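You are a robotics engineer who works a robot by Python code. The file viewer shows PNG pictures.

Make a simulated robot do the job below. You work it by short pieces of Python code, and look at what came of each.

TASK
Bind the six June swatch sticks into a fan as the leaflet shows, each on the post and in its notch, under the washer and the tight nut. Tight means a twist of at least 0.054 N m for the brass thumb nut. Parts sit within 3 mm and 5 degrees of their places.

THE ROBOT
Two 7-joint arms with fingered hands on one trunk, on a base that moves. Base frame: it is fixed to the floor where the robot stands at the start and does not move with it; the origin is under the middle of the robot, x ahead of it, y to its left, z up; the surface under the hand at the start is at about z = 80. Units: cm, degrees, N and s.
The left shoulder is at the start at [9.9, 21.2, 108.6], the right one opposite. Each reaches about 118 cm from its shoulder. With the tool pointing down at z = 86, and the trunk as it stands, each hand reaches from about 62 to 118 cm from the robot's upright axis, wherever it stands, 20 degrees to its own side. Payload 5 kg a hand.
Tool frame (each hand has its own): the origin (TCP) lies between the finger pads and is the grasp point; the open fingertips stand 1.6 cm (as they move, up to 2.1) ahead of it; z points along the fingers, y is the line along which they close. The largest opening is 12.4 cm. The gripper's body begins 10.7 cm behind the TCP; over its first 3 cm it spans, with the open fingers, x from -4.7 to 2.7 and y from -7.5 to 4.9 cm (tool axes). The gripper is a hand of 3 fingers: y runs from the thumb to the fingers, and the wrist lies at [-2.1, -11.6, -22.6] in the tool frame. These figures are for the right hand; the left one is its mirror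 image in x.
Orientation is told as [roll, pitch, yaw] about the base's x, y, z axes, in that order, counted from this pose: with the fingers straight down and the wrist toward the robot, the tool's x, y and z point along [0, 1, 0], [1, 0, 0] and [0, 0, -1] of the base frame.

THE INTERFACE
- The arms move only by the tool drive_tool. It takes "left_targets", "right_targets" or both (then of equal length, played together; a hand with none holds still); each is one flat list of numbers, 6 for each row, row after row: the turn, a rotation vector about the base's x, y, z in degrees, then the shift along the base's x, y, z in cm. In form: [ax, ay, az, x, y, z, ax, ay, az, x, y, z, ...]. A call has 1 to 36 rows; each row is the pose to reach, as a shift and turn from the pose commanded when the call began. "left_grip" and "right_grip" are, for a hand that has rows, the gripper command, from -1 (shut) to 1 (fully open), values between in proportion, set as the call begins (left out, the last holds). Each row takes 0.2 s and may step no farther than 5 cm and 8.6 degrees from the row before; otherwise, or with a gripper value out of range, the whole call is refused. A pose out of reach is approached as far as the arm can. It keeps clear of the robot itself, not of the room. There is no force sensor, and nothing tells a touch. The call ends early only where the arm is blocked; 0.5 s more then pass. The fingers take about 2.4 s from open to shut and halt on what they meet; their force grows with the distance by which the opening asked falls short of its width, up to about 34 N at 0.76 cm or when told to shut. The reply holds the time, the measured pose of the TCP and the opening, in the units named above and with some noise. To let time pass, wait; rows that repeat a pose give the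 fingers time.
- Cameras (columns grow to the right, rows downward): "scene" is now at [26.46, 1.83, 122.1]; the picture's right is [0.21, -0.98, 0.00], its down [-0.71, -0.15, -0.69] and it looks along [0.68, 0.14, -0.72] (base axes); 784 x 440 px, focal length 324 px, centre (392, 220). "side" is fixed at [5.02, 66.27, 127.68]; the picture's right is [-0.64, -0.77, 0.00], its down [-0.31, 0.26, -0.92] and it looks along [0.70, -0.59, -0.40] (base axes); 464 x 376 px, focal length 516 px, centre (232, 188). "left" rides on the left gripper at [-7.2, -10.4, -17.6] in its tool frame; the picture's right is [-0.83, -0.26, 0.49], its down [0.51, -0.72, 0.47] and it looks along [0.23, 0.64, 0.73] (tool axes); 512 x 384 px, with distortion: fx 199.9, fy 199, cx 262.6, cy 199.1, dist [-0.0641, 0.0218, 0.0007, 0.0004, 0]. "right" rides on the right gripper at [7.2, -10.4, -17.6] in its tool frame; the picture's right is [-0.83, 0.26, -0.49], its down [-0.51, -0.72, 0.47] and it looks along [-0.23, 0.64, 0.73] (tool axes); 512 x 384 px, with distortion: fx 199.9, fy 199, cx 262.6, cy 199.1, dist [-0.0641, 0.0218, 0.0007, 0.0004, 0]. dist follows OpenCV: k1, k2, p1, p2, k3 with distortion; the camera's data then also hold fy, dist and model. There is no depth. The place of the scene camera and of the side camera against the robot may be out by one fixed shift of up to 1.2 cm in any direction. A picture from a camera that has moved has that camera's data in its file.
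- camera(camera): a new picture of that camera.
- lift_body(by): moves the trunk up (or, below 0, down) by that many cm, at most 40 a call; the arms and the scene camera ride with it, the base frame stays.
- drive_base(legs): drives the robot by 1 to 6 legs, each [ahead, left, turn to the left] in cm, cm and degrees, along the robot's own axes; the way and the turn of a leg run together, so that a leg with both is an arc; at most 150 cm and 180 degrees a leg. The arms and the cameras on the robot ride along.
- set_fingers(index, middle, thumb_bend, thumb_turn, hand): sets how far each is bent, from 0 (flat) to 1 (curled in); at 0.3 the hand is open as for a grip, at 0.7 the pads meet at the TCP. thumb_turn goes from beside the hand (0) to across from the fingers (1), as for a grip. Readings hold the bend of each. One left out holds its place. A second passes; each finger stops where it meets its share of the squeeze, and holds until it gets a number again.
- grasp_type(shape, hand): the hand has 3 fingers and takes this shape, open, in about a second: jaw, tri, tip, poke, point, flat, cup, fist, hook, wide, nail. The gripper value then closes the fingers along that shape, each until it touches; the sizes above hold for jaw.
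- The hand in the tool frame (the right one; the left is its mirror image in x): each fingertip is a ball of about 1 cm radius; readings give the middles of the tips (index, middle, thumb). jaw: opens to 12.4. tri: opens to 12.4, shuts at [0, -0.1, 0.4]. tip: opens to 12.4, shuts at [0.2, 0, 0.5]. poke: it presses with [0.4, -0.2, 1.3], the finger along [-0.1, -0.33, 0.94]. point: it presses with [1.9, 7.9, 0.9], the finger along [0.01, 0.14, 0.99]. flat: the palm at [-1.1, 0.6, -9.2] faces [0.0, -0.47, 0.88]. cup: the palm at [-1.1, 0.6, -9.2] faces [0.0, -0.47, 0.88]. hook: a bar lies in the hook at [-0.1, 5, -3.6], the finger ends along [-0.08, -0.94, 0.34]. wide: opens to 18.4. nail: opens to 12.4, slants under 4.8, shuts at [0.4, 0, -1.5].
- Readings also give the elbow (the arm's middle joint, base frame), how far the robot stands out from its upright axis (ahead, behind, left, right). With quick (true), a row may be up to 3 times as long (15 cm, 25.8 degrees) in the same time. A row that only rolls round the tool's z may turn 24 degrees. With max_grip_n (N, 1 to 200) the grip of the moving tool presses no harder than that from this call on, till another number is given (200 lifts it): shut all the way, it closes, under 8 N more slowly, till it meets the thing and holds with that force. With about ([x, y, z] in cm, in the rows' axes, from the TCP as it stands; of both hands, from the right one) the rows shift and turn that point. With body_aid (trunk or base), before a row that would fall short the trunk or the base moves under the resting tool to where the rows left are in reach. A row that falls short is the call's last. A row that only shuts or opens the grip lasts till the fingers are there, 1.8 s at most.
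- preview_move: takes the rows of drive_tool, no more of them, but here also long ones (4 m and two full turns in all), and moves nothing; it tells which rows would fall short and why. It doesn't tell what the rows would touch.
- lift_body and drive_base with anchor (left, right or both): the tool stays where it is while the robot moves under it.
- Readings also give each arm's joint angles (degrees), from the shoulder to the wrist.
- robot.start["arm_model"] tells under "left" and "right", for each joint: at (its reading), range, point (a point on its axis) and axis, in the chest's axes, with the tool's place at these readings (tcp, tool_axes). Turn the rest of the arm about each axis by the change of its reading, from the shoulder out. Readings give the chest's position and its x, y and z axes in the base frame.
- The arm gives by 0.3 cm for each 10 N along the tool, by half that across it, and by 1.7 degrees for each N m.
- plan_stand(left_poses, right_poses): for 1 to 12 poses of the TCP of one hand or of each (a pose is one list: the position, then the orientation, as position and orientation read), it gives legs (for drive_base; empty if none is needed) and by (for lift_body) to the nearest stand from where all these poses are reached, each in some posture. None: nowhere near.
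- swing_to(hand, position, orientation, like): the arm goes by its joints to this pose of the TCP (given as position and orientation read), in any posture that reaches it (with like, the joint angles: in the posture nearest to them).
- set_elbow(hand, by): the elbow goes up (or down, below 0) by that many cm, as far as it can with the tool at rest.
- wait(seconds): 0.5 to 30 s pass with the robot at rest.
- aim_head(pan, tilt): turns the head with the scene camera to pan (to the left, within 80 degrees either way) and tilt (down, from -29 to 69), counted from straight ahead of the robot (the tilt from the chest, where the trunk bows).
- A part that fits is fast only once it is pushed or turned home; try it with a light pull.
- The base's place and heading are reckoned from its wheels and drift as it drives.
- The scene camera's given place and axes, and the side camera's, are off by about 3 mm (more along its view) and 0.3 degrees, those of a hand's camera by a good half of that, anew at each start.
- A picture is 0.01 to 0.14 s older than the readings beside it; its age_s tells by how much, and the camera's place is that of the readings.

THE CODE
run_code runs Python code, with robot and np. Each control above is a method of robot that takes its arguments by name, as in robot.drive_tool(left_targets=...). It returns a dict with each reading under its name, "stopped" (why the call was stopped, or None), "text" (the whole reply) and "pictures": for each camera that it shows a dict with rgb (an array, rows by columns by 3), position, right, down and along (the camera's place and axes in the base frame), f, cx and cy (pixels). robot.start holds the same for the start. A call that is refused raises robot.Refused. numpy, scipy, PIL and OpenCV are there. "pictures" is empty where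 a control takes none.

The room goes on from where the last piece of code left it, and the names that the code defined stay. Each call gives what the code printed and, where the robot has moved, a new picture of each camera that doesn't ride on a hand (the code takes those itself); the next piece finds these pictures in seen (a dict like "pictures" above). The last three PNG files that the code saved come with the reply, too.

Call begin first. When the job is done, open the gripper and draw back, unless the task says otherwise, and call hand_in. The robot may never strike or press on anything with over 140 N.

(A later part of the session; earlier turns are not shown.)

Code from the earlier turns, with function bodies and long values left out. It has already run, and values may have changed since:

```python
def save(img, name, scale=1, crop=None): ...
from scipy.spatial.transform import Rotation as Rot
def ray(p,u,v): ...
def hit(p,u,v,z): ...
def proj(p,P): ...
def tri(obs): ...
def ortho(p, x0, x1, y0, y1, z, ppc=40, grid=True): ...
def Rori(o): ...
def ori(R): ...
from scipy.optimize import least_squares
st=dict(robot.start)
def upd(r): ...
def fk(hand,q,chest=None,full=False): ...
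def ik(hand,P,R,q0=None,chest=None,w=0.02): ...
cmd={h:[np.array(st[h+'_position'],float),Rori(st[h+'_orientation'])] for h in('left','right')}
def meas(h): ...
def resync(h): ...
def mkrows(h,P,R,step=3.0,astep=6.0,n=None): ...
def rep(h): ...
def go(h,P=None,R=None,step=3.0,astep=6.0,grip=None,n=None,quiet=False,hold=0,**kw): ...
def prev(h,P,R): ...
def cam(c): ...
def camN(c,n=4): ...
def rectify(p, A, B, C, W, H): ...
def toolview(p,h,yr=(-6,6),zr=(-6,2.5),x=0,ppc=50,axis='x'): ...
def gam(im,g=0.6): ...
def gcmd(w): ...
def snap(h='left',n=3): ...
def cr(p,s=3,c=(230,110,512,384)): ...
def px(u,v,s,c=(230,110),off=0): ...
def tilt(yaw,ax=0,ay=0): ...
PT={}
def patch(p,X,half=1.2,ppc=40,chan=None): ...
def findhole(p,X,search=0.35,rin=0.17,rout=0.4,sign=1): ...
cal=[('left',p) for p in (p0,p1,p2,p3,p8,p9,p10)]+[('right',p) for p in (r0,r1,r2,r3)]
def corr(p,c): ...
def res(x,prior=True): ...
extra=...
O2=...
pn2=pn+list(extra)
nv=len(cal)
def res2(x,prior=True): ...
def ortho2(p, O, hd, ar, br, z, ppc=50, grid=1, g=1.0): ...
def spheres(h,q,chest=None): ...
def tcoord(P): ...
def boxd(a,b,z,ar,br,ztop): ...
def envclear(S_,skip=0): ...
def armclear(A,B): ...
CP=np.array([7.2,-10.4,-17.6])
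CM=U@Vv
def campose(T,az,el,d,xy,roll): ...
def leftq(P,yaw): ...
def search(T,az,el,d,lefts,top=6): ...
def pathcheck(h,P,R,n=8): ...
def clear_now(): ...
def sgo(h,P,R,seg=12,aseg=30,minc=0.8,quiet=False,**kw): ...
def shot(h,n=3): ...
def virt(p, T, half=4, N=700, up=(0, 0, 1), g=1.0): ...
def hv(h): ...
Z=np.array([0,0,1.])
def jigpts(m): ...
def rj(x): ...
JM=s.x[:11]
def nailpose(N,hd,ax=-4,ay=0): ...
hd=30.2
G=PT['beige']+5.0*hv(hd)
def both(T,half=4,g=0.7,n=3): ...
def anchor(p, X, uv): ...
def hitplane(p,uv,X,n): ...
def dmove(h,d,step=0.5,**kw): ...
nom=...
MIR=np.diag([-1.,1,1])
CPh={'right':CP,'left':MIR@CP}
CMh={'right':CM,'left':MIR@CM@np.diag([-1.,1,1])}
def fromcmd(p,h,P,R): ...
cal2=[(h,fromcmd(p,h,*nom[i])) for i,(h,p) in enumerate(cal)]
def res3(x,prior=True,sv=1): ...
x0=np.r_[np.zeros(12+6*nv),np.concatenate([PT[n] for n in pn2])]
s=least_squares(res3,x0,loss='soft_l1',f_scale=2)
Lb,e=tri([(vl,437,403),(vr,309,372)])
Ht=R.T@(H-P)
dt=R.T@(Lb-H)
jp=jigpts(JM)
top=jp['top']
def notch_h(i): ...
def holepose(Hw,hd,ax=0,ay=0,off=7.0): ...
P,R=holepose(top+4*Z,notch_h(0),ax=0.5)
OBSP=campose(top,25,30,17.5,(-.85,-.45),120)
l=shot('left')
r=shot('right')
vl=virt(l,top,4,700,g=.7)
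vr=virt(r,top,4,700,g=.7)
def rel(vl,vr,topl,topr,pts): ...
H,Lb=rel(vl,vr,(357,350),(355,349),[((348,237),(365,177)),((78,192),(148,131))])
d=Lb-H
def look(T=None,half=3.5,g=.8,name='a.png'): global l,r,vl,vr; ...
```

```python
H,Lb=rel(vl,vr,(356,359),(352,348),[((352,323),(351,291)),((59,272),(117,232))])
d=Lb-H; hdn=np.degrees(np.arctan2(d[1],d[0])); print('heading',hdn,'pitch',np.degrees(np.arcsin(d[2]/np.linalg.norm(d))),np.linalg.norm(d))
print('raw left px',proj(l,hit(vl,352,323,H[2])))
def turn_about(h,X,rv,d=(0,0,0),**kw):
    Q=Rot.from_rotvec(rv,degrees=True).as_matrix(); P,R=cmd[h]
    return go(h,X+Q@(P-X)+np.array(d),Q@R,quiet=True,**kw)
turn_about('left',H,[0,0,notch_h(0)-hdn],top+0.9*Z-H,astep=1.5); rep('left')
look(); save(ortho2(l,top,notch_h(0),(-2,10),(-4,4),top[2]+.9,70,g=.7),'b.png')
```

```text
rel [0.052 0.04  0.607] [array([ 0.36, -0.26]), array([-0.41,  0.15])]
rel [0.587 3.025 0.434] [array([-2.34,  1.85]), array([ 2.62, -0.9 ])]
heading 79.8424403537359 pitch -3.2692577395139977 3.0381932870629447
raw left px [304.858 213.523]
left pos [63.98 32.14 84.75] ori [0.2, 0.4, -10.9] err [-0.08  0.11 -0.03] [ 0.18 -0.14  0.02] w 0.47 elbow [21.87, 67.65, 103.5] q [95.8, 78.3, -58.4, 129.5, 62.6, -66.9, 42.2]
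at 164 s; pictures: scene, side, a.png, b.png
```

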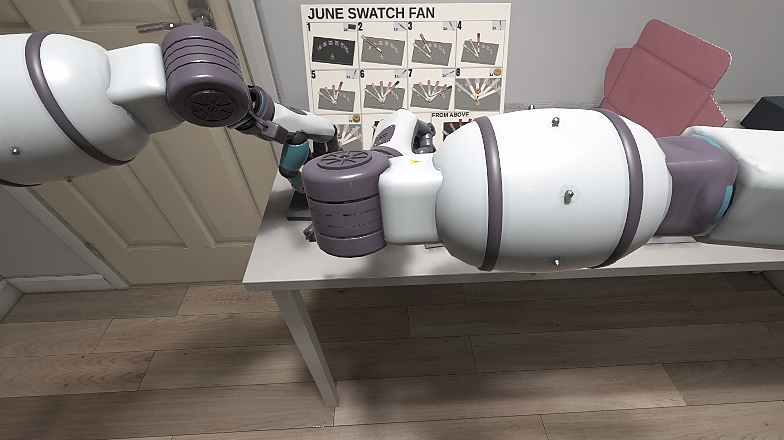

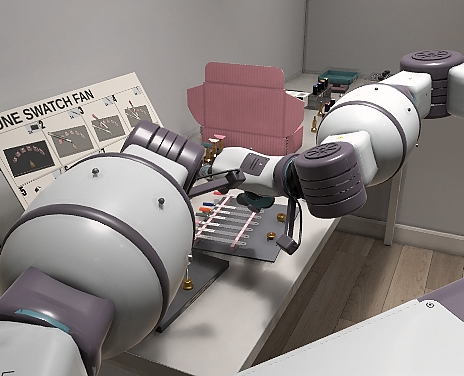

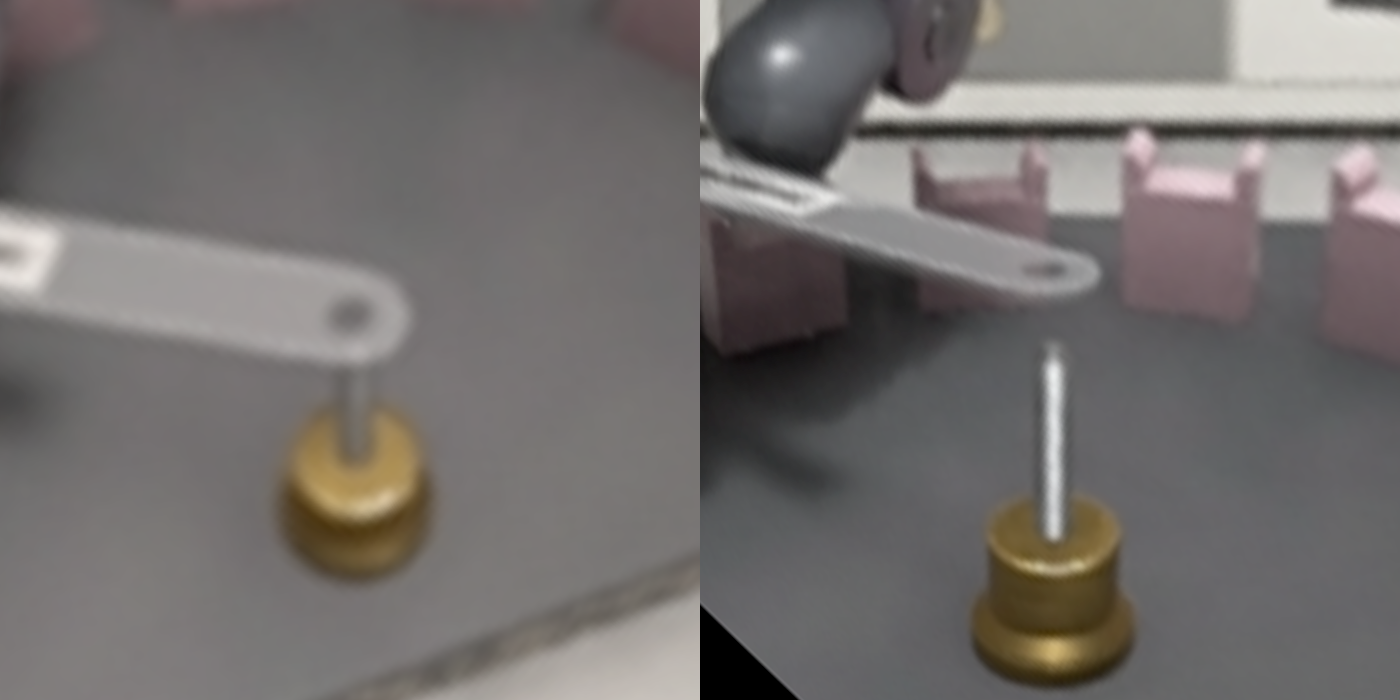

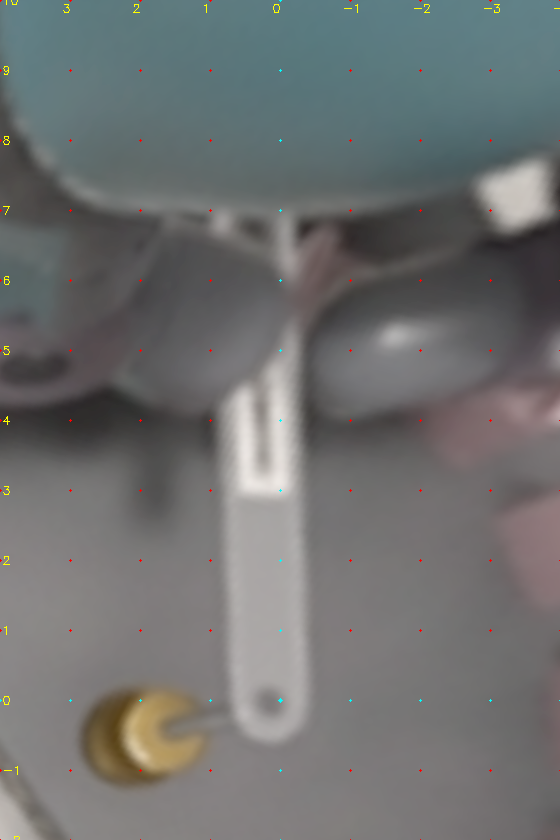

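```python
H,Lb=rel(vl,vr,(354,358),(352,348),[((349,314),(345,270)),((53,261),(116,206))])
d=Lb-H; hdn=np.degrees(np.arctan2(d[1],d[0])); print('heading',hdn,'pitch',np.degrees(np.arcsin(d[2]/np.linalg.norm(d))),np.linalg.norm(d))
print('raw left px',proj(l,hit(vl,349,314,H[2])))
turn_about('left',H,2.5*hv(notch_h(0)-90),top+0.35*Z-H,astep=1.5,step=.3); rep('left')
look(half=2)
```

```text
rel [-0.025  0.056  0.875] [array([-0.63,  0.54]), array([ 0.76, -0.31])]
rel [0.655 3.008 0.736] [array([-5.45,  5.13]), array([ 6.4 , -2.53])]
heading 77.0256205248457 pitch -2.6350941715471703 3.0321108917938684
raw left px [304.685 213.584]
left pos [64.   32.09 84.38] ori [2.5, 0.3, -11.0] err [-0.09  0.07 -0.1 ] [-0.01 -0.06 -0.09] w 0.47 elbow [22.09, 67.12, 103.68] q [96.9, 77.7, -60.1, 130.0, 60.1, -68.3, 42.8]
at 165 s; pictures: scene, side, a.png
```

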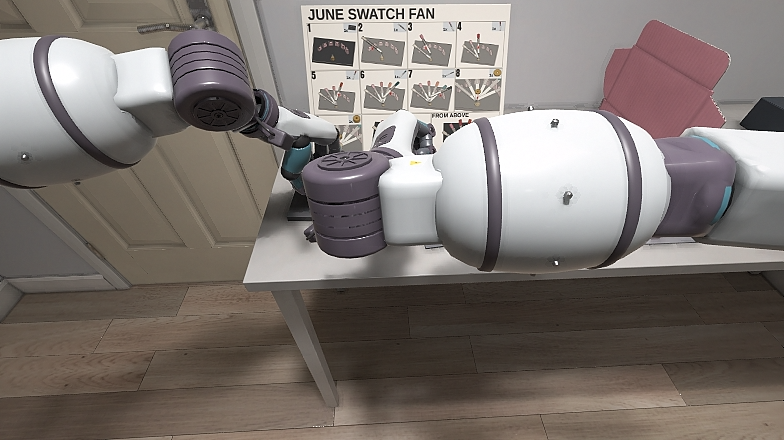

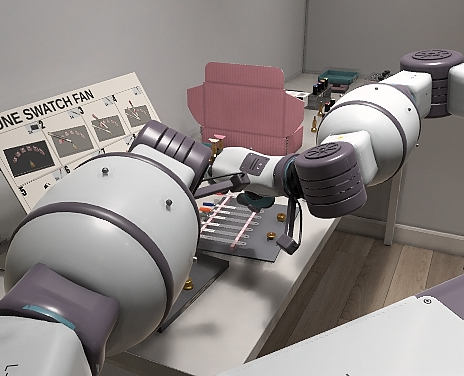

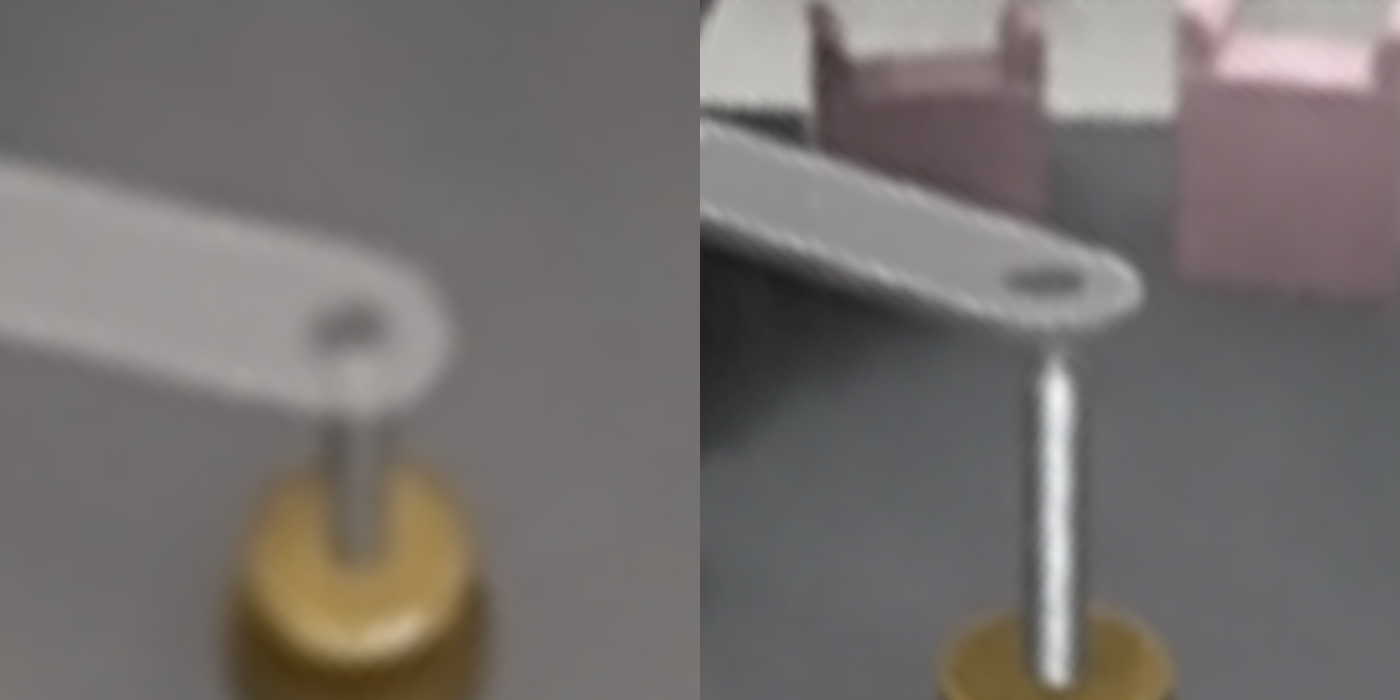

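```python
H,=rel(vl,vr,(355,365),(355,347),[((349,331),(346,281))])
e=top-H; dmove('left',[e[0],e[1],0]); dmove('left',[0,0,e[2]-0.45],step=.15); rep('left')
look(half=3)
```

```text
rel [-0.05   0.033  0.444] [array([-0.1 ,  0.08]), array([ 0.12, -0.05])]
left pos [64.15 31.99 83.53] ori [2.4, 0.3, -10.9] err [ 0.01  0.01 -0.06] [-0.11 -0.04  0.01] w 0.47 elbow [22.71, 66.98, 103.37] q [96.1, 77.4, -60.4, 129.9, 59.0, -67.6, 43.3]
at 167 s; pictures: scene, side, a.png
```

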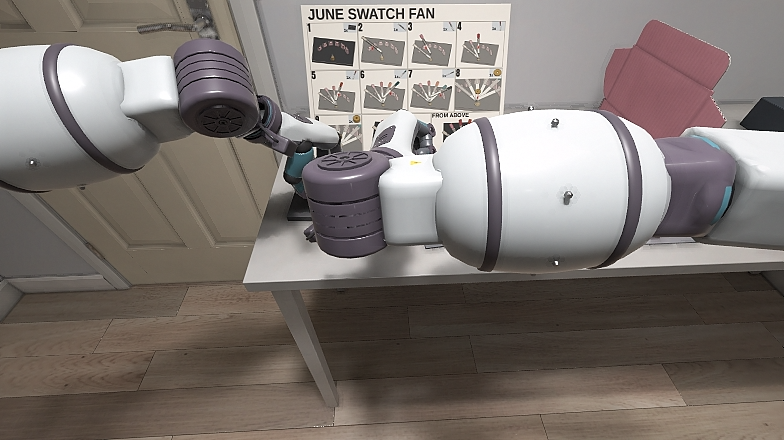

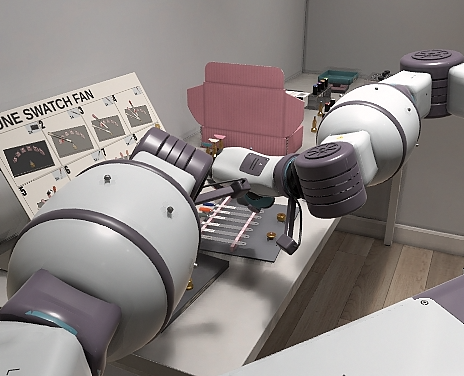

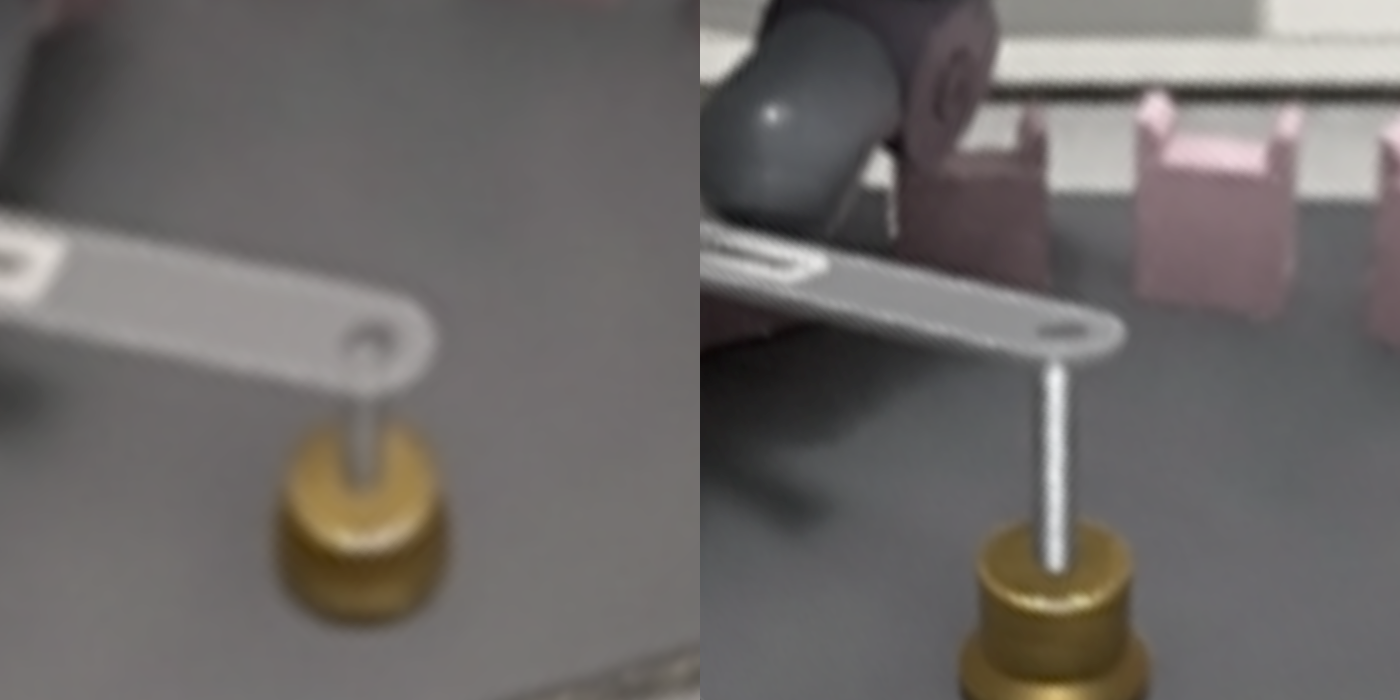

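```python
l=shot('left',6); r=shot('right',6); vl=virt(l,top,1.2,700); vr=virt(r,top,1.2,700)
def stretch(im):
    im=np.asarray(im,float); lo,hi=np.percentile(im,1),np.percentile(im,99.5); return np.clip((im-lo)/(hi-lo)*255,0,255).astype(np.uint8)
save(np.hstack([stretch(vl['rgb']),stretch(vr['rgb'])]),'a.png')
save(virt(r,top+[2,4,-1],7,1000,g=.7),'b.png')
print(st['left_fingertips'],st['left_width'])
```

```text
[[-0.62, 1.31, -1.41], [1.27, -0.25, -6.91], [-0.3, -1.26, -1.68]] 0.47
at 167 s; pictures: a.png, b.png
```

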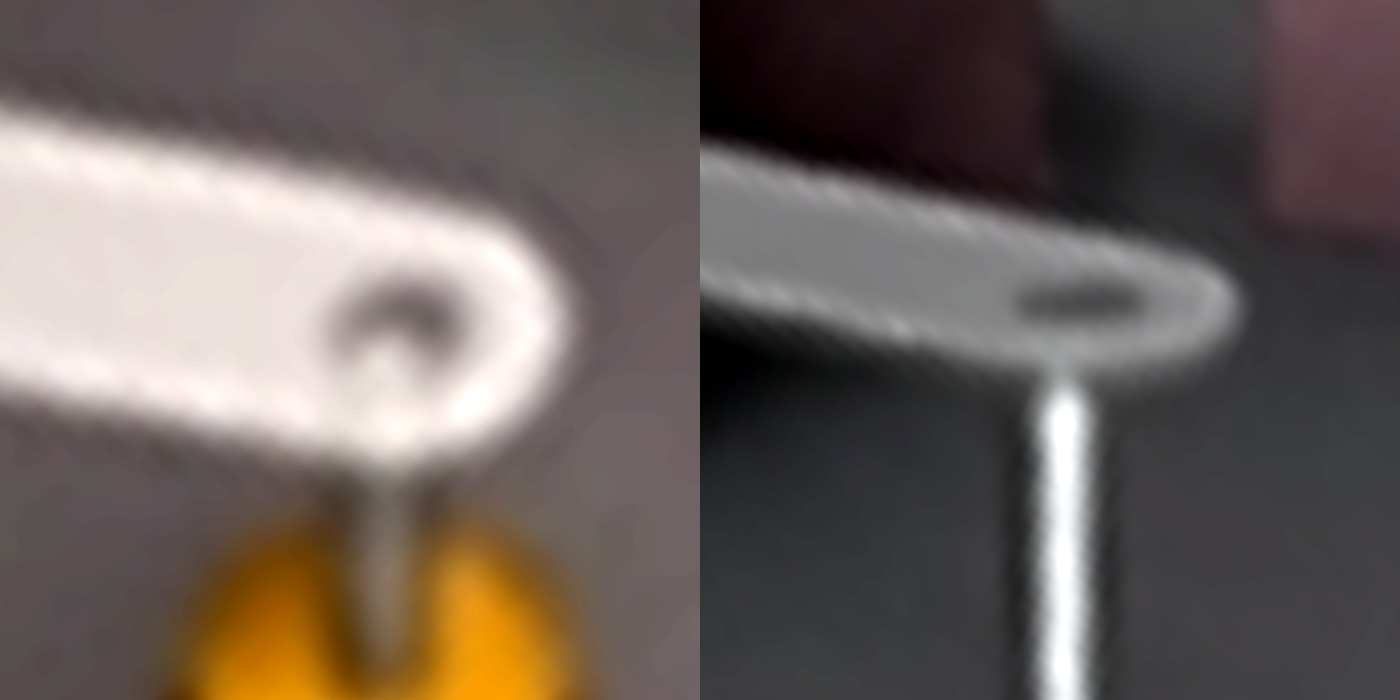

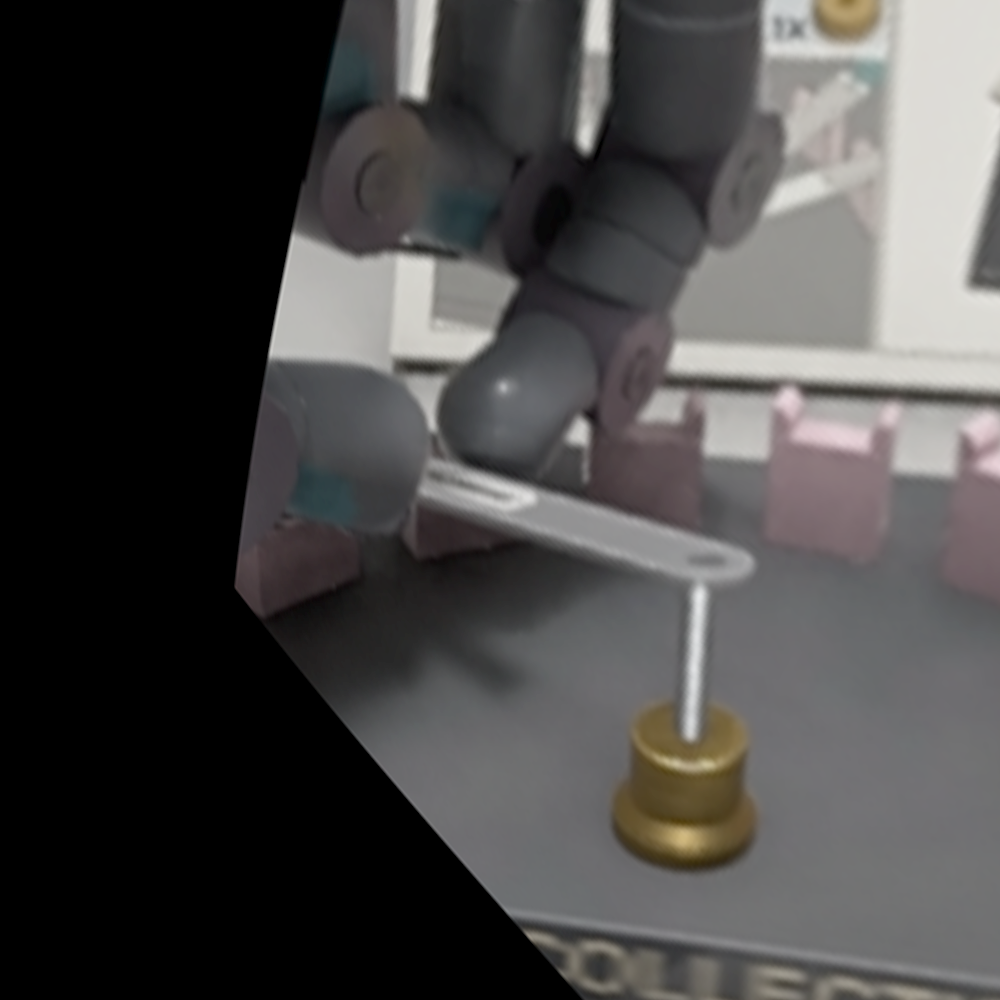

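```python
H,=rel(vl,vr,(385,358),(361,343),[((398,327),(381,300))])
e=top-H; dmove('left',[e[0],e[1],0],hold=1); rep('left')
def zoom(name='a.png',half=1.2,T=None):
    global l,r,vl,vr
    T=top if T is None else T
    l=shot('left',4); r=shot('right',4); vl=virt(l,T,half,700); vr=virt(r,T,half,700)
    save(np.hstack([stretch(vl['rgb']),stretch(vr['rgb'])]),name)
zoom()
```

```text
rel [ 0.035 -0.049  0.158] [array([ 2.32, -1.69]), array([-2.66,  1.06])]
left pos [64.04 32.09 83.52] ori [2.4, 0.2, -10.9] err [-0.07  0.06 -0.07] [-0.13 -0.14  0.01] w 0.47 elbow [22.2, 67.18, 103.48] q [96.0, 77.6, -60.4, 129.9, 59.1, -67.5, 43.2]
at 168 s; pictures: scene, side, a.png
```

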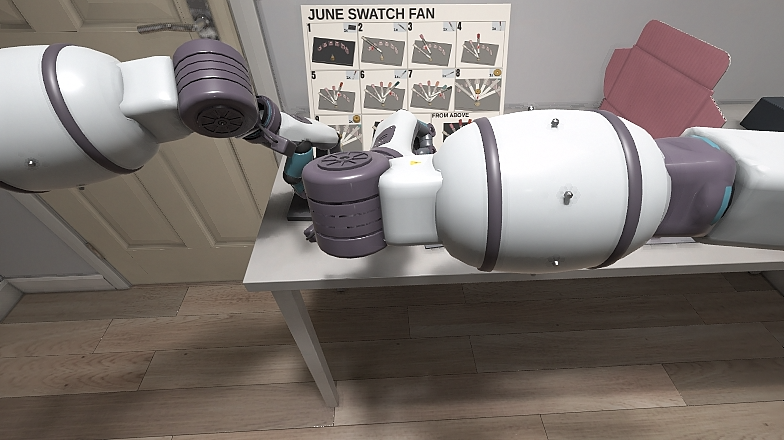

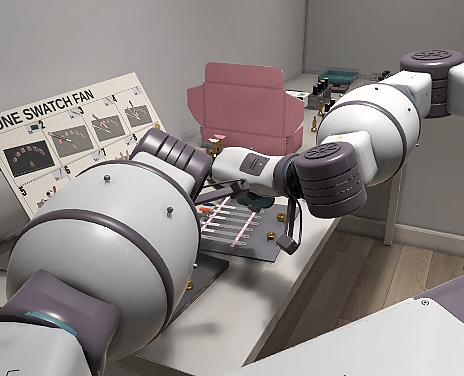

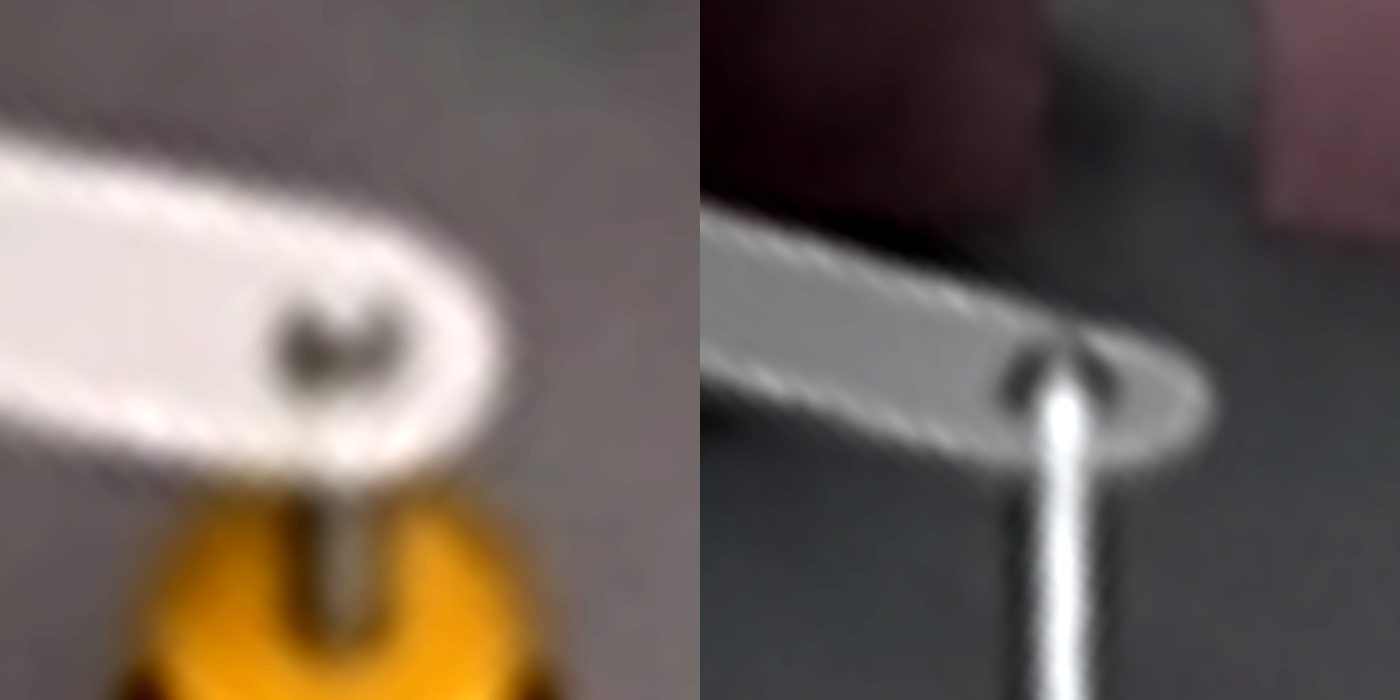

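```python
dmove('left',-0.7*Z,step=.15); rep('left')
look(top-Z,3); save(virt(r,top+[2,4,-1],7,1000,g=.7),'b.png')
```

```text
left pos [64.14 32.17 82.86] ori [2.4, 0.3, -10.8] err [ 0.03  0.14 -0.03] [-0.11 -0.04  0.11] w 0.47 elbow [22.17, 67.05, 103.3] q [95.4, 77.5, -60.7, 129.9, 58.3, -67.0, 43.4]
at 169 s; pictures: scene, side, a.png, b.png
```

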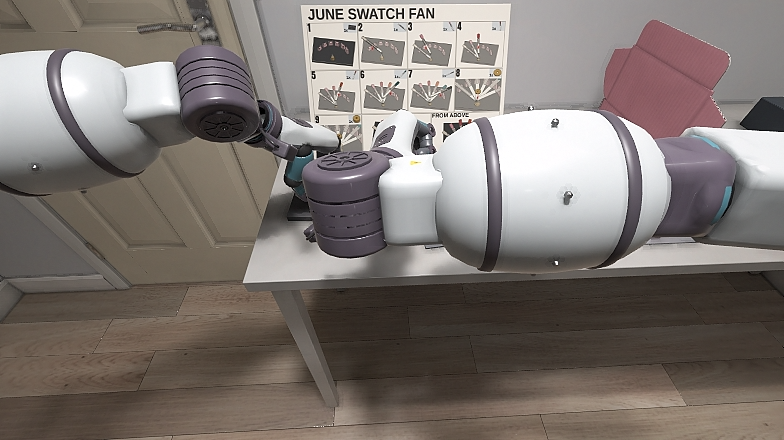

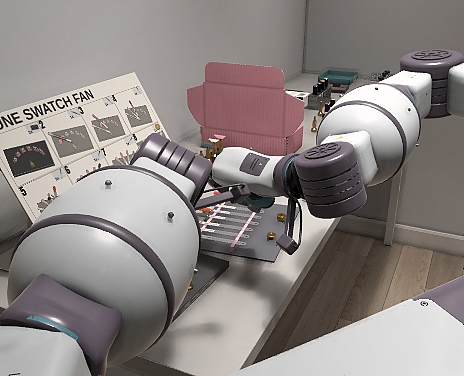

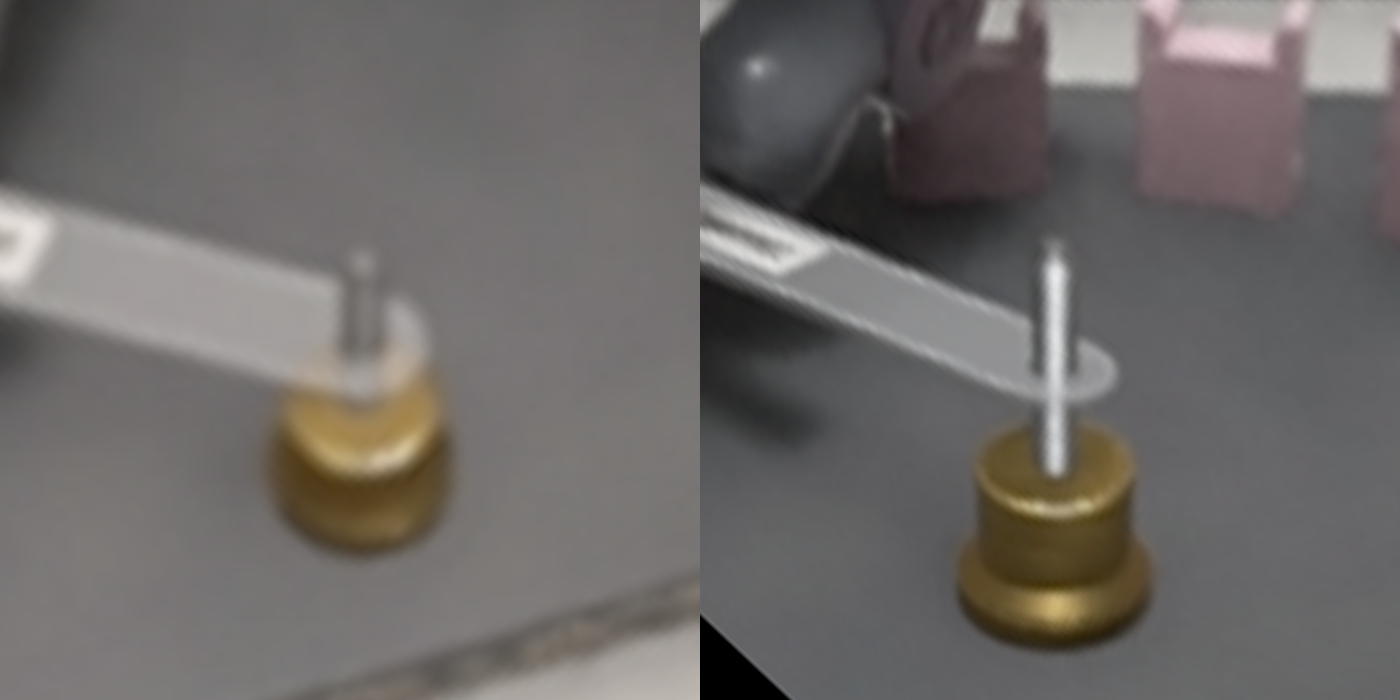

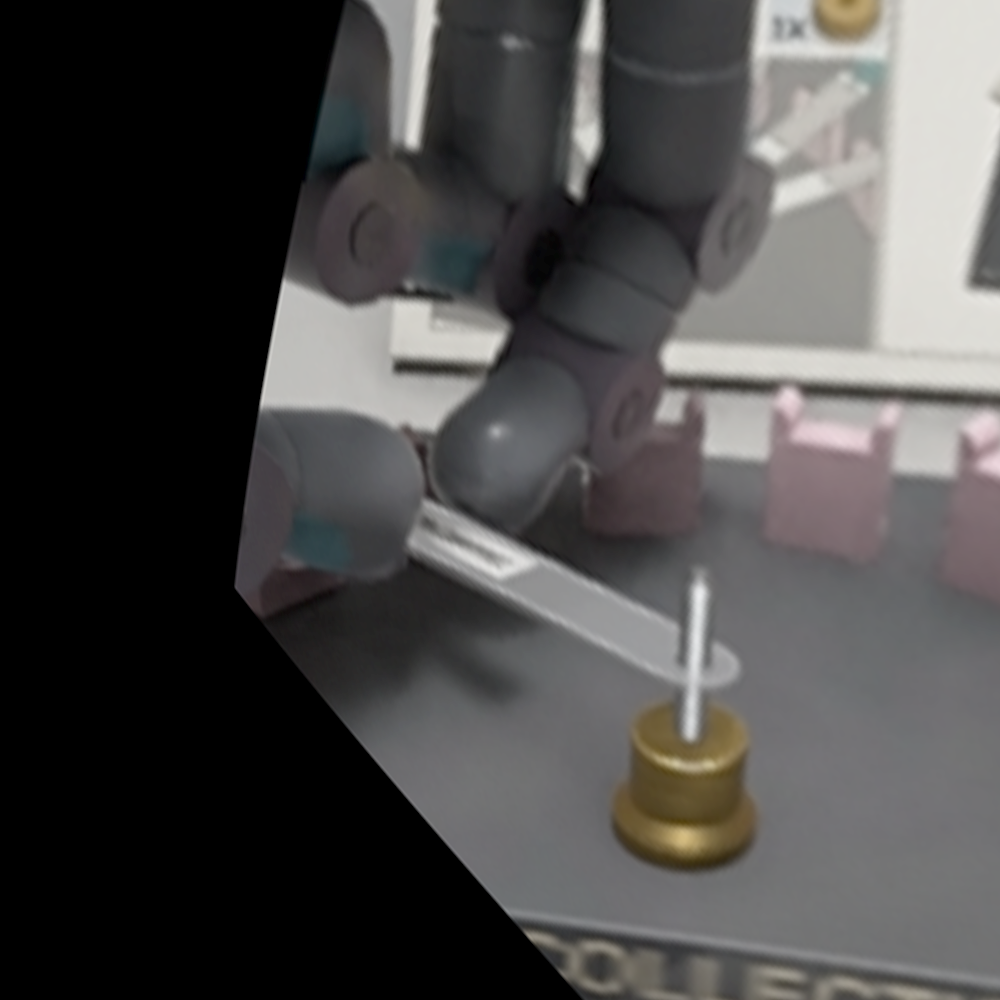

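```python
H,Lb=rel(vl,vr,(360,261),(354,243),[((360,343),(355,367)),((42,251),(105,263))])
d=Lb-H; hdn=np.degrees(np.arctan2(d[1],d[0])); print('heading',hdn,'pitch',np.degrees(np.arcsin(d[2]/np.linalg.norm(d))),np.linalg.norm(d))
save(ortho2(l,top,notch_h(0),(-2,10),(-4,4),H[2],70,g=.7),'b.png')
dmove('left',-0.75*Z,step=.15); rep('left')
look(top-Z,3)
save(ortho2(l,top,notch_h(0),(-2,10),(-4,4),H[2]-.75,70,g=.7),'c.png')
```

```text
rel [-0.031 -0.015 -1.206] [array([ 0.94, -0.76]), array([-1.11,  0.48])]
rel [ 0.767  2.896 -1.268] [array([-2.65,  2.26]), array([ 3.06, -1.26])]
heading 74.66458109022538 pitch -1.1698405785634582 3.018511558756644
left pos [64.04 32.05 82.2 ] ori [2.4, 0.2, -10.8] err [-0.07  0.02  0.06] [-0.13 -0.14  0.11] w 0.38 elbow [22.26, 67.1, 102.92] q [94.7, 77.5, -60.9, 129.9, 57.5, -66.3, 43.8]
at 170 s; pictures: scene, side, b.png, a.png, c.png
```

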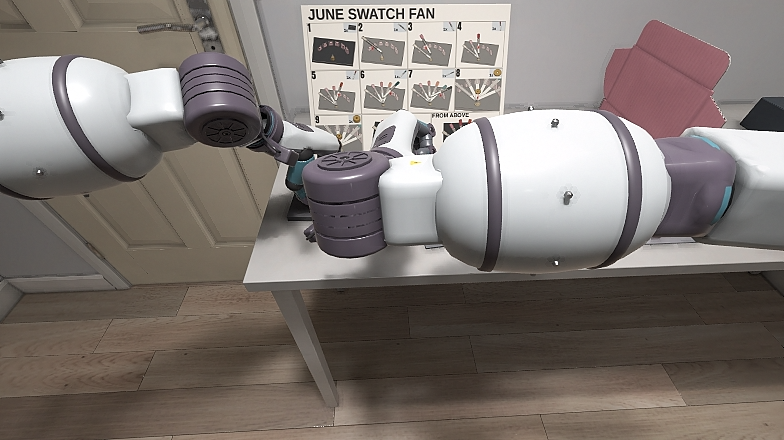

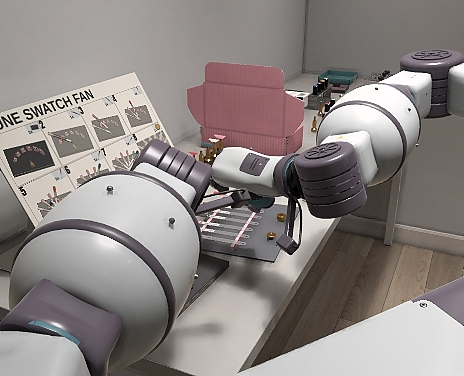

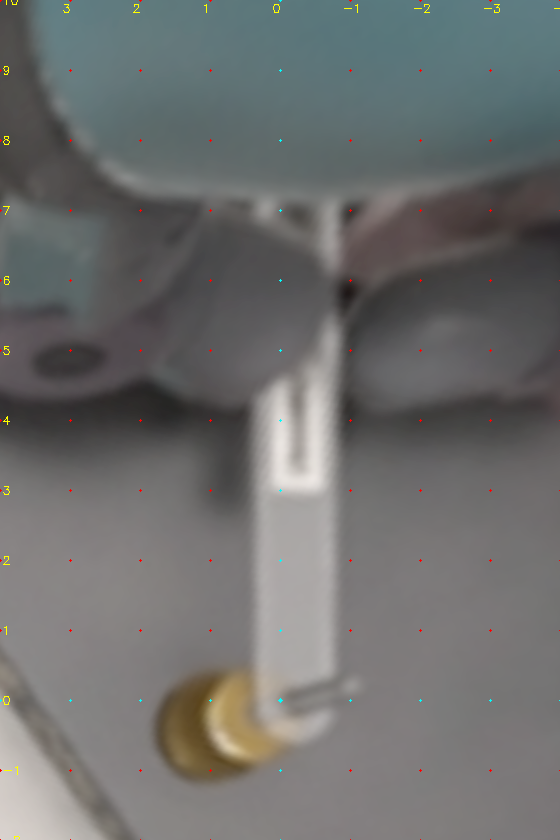

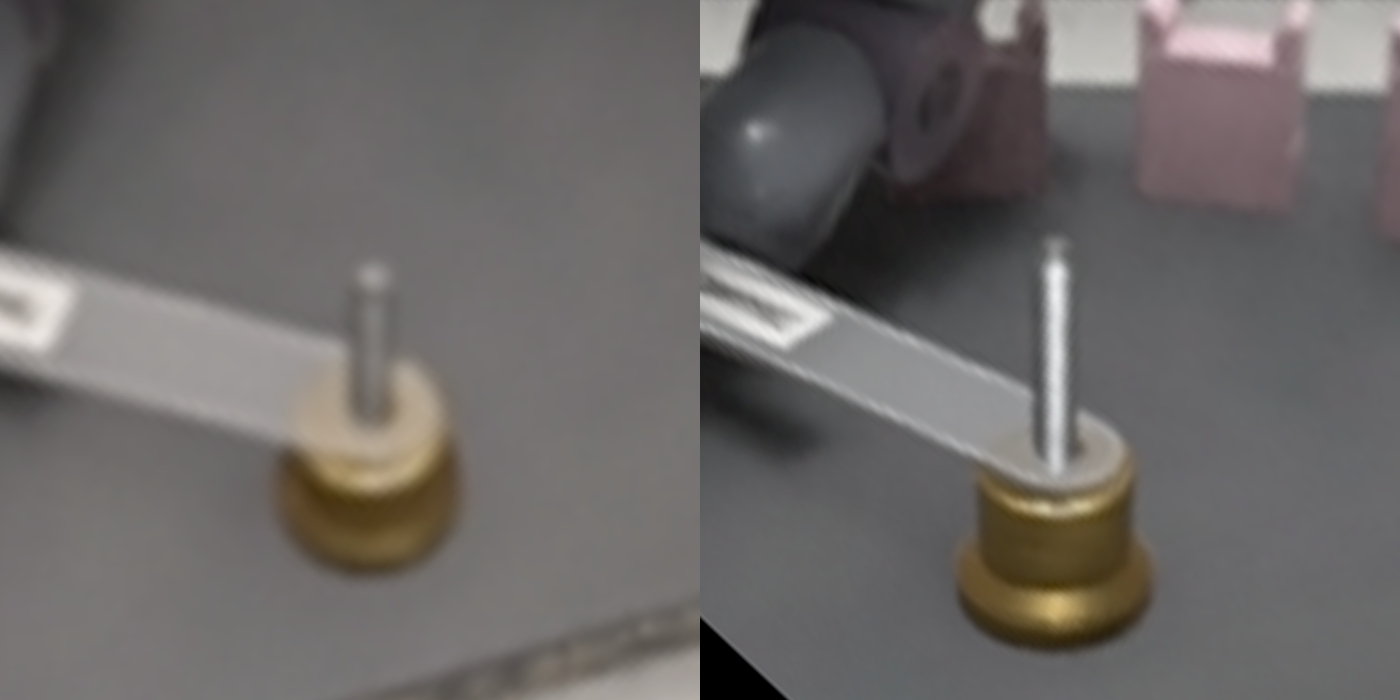

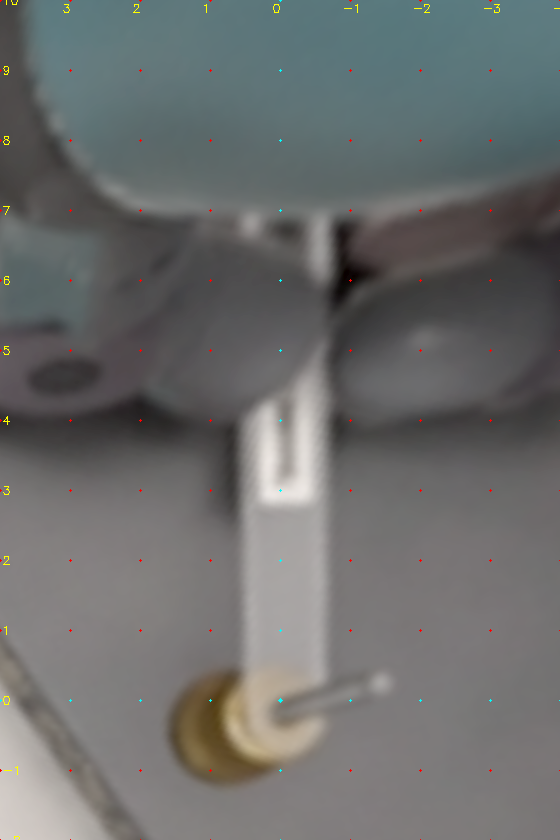

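```python
dmove('left',-0.13*Z)
go('left',grip=gcmd(1.15),hold=3); print(st['left_fingertips'])
look(top-Z,3,name='b.png')
dmove('left',1.2*Z,step=.3); dmove('left',4*Z,step=1)
l=shot('left'); r=shot('right')
save(virt(r,top+[2,4,-1],7,1000,g=.7),'a.png'); save(ortho2(l,top,notch_h(0),(-2,14),(-6,6),82.85,60,g=.7),'c.png')
```

```text
left pos [64.12 32.03 81.76] ori [2.4, 0.2, -10.9] err [ 0.01 -0.   -0.25] [-0.13 -0.14  0.01] w 1.16 elbow [22.29, 67.53, 102.85] q [94.5, 77.5, -61.0, 129.8, 57.2, -66.2, 43.8]
[[-0.44, 1.54, -1.4], [1.3, -0.35, -5.86], [-0.33, -1.75, -1.72]]
at 175 s; pictures: scene, side, b.png, a.png, c.png
```

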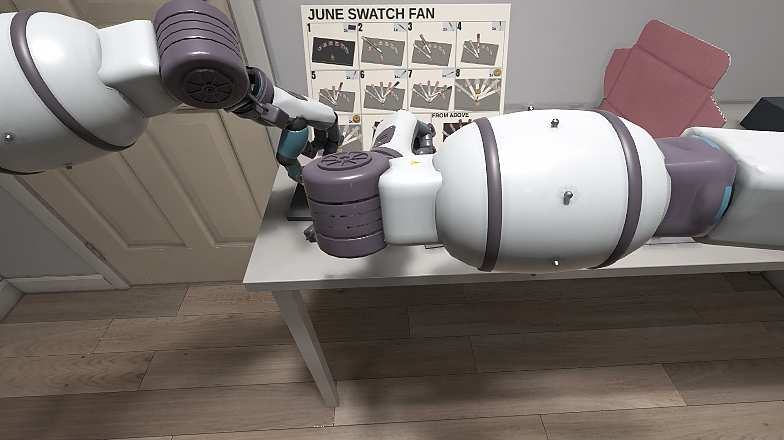

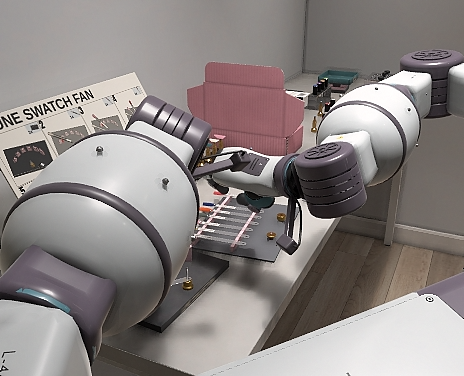

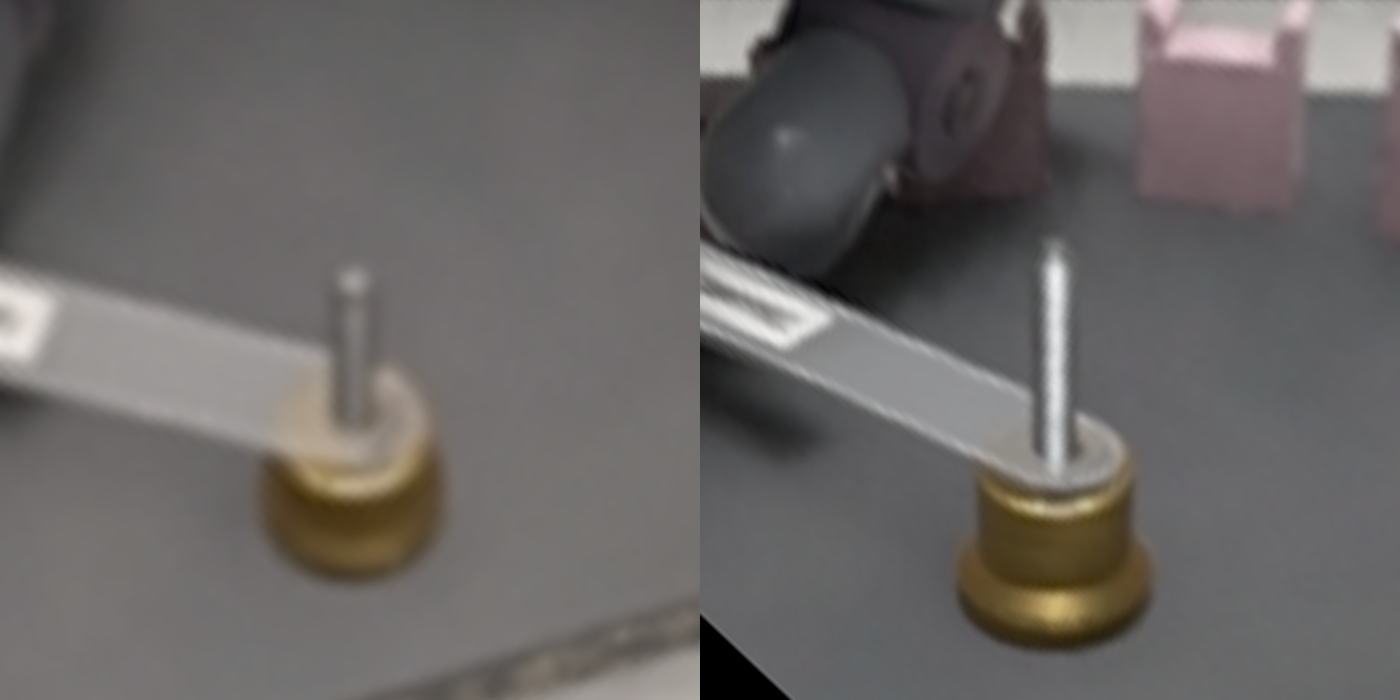

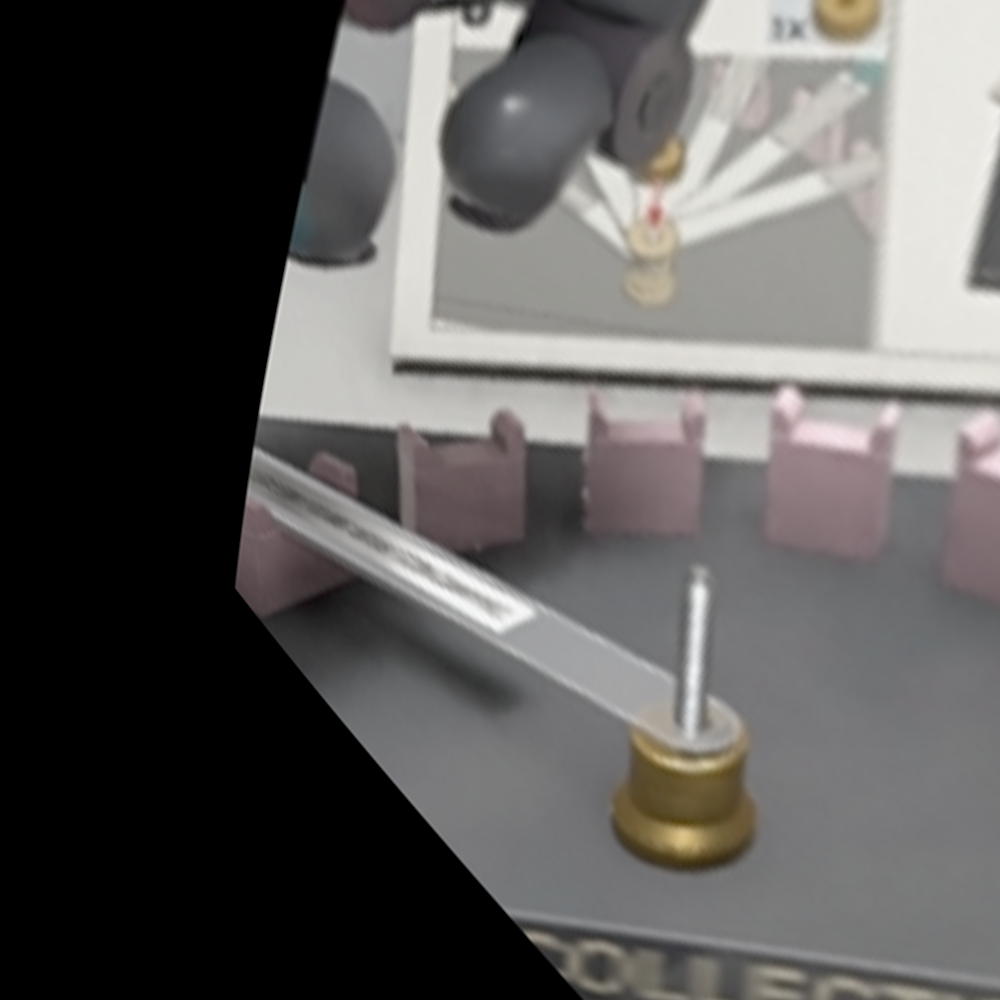

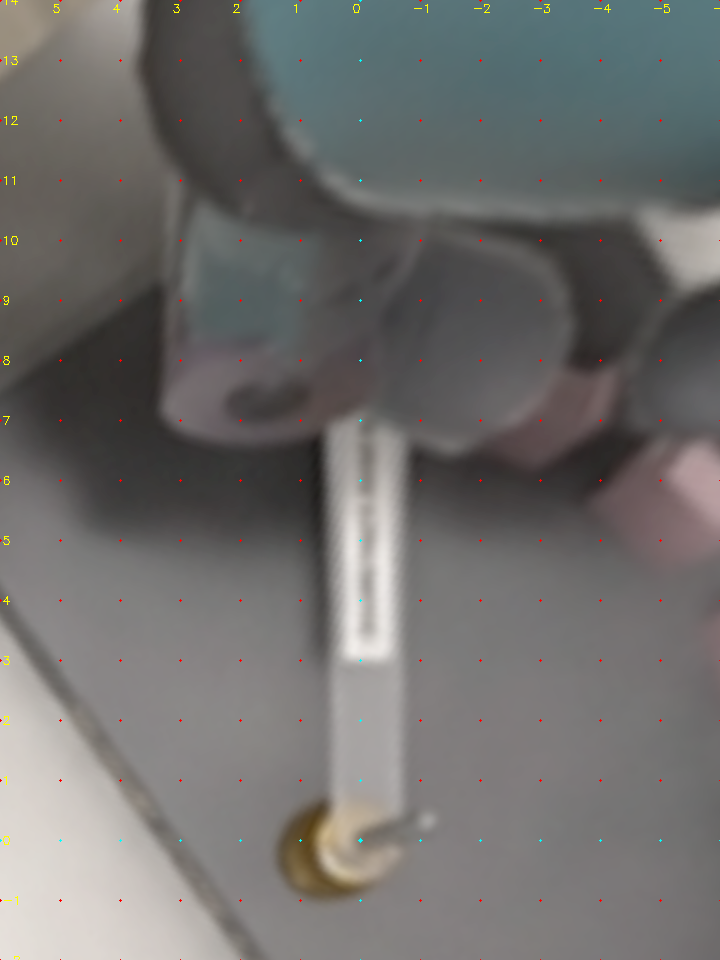

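```python
PT['red']=np.array([77.1,-4.85,81.85])
HD=dict(teal=30.1,pink=32.7,grey=30.3,orange=31.7,red=31.6)
RG=5.0
def raise_elbow(h,zmin):
    z=st[h+'_elbow'][2]
    if z<zmin: upd(robot.set_elbow(hand=h,by=float(zmin-z+1)))
def to_tray(n):
    global G,hd,cur
    cur=n; hd=HD[n]; G=PT[n]+RG*hv(hd)
    Pr,Rr_=campose(G,hd,18,16,(-1.0,-.55),100)
    sgo('right',[72,0,100],Rori([-50,-30,38]),quiet=True)
    sgo('right',Pr+[-3,-5,8],Rr_,quiet=True)
    P=cmd['left'][0].copy(); P[2]=max(P[2],92); go('left',P,quiet=True)
    go('left',grip=gcmd(1.6),hold=1,quiet=True); go('left',grip=gcmd(1.1),hold=2,quiet=True)
    P,R=nailpose(G+10*Z,hd+3,ax=-1.5); sgo('left',P,R,quiet=True)
    raise_elbow('left',99)
    go('left',P-6*Z,R,step=2,quiet=True); go('left',P-9.2*Z,R,step=1)
    sgo('right',Pr+[-1,-1,2.5],Rr_,quiet=True); sgo('right',Pr,Rr_)
    traylook()
def traylook(name='a.png'):
    global l,r,vr,vl
    l=shot('left'); r=shot('right'); vr=virt(r,G,4.5,1000,g=.7)
    uv,sc,vis,d=findhole(l,PT[cur],.5); print('left hole',hit(l,*uv,PT[cur][2])-PT[cur],sc, 'w',st['left_width'],st['left_fingertips'])
    save(vr['rgb'][250:800],name,1.3)
to_tray('pink')
```

```text
left pos [74.57 10.24 81.92] ori [0.0, -1.4, -54.2] err [ 0.11  0.08 -0.2 ] [0.08 0.06 0.1 ] w 1.03 elbow [41.78, 55.62, 96.82] q [103.8, 49.3, -65.7, 109.2, 77.2, -62.6, 1.6]
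right pos [81.7  -2.45 92.73] ori [-65.6, -37.6, 53.5] err [-0.06  0.06 -0.07] [-0.07  0.23 -0.3 ] w 1.48 elbow [50.95, -45.95, 107.31] q [126.7, 34.9, -108.9, 121.3, -18.0, -83.3, 60.6]
clear [4.2 3.5 4.3]
left hole [-0.023 -0.154  0.   ] 36.718697 w 1.03 [[-0.67, 1.52, -1.37], [1.27, -0.39, -5.7], [-0.28, -1.58, -1.59]]
at 190 s; pictures: scene, side, a.png
```

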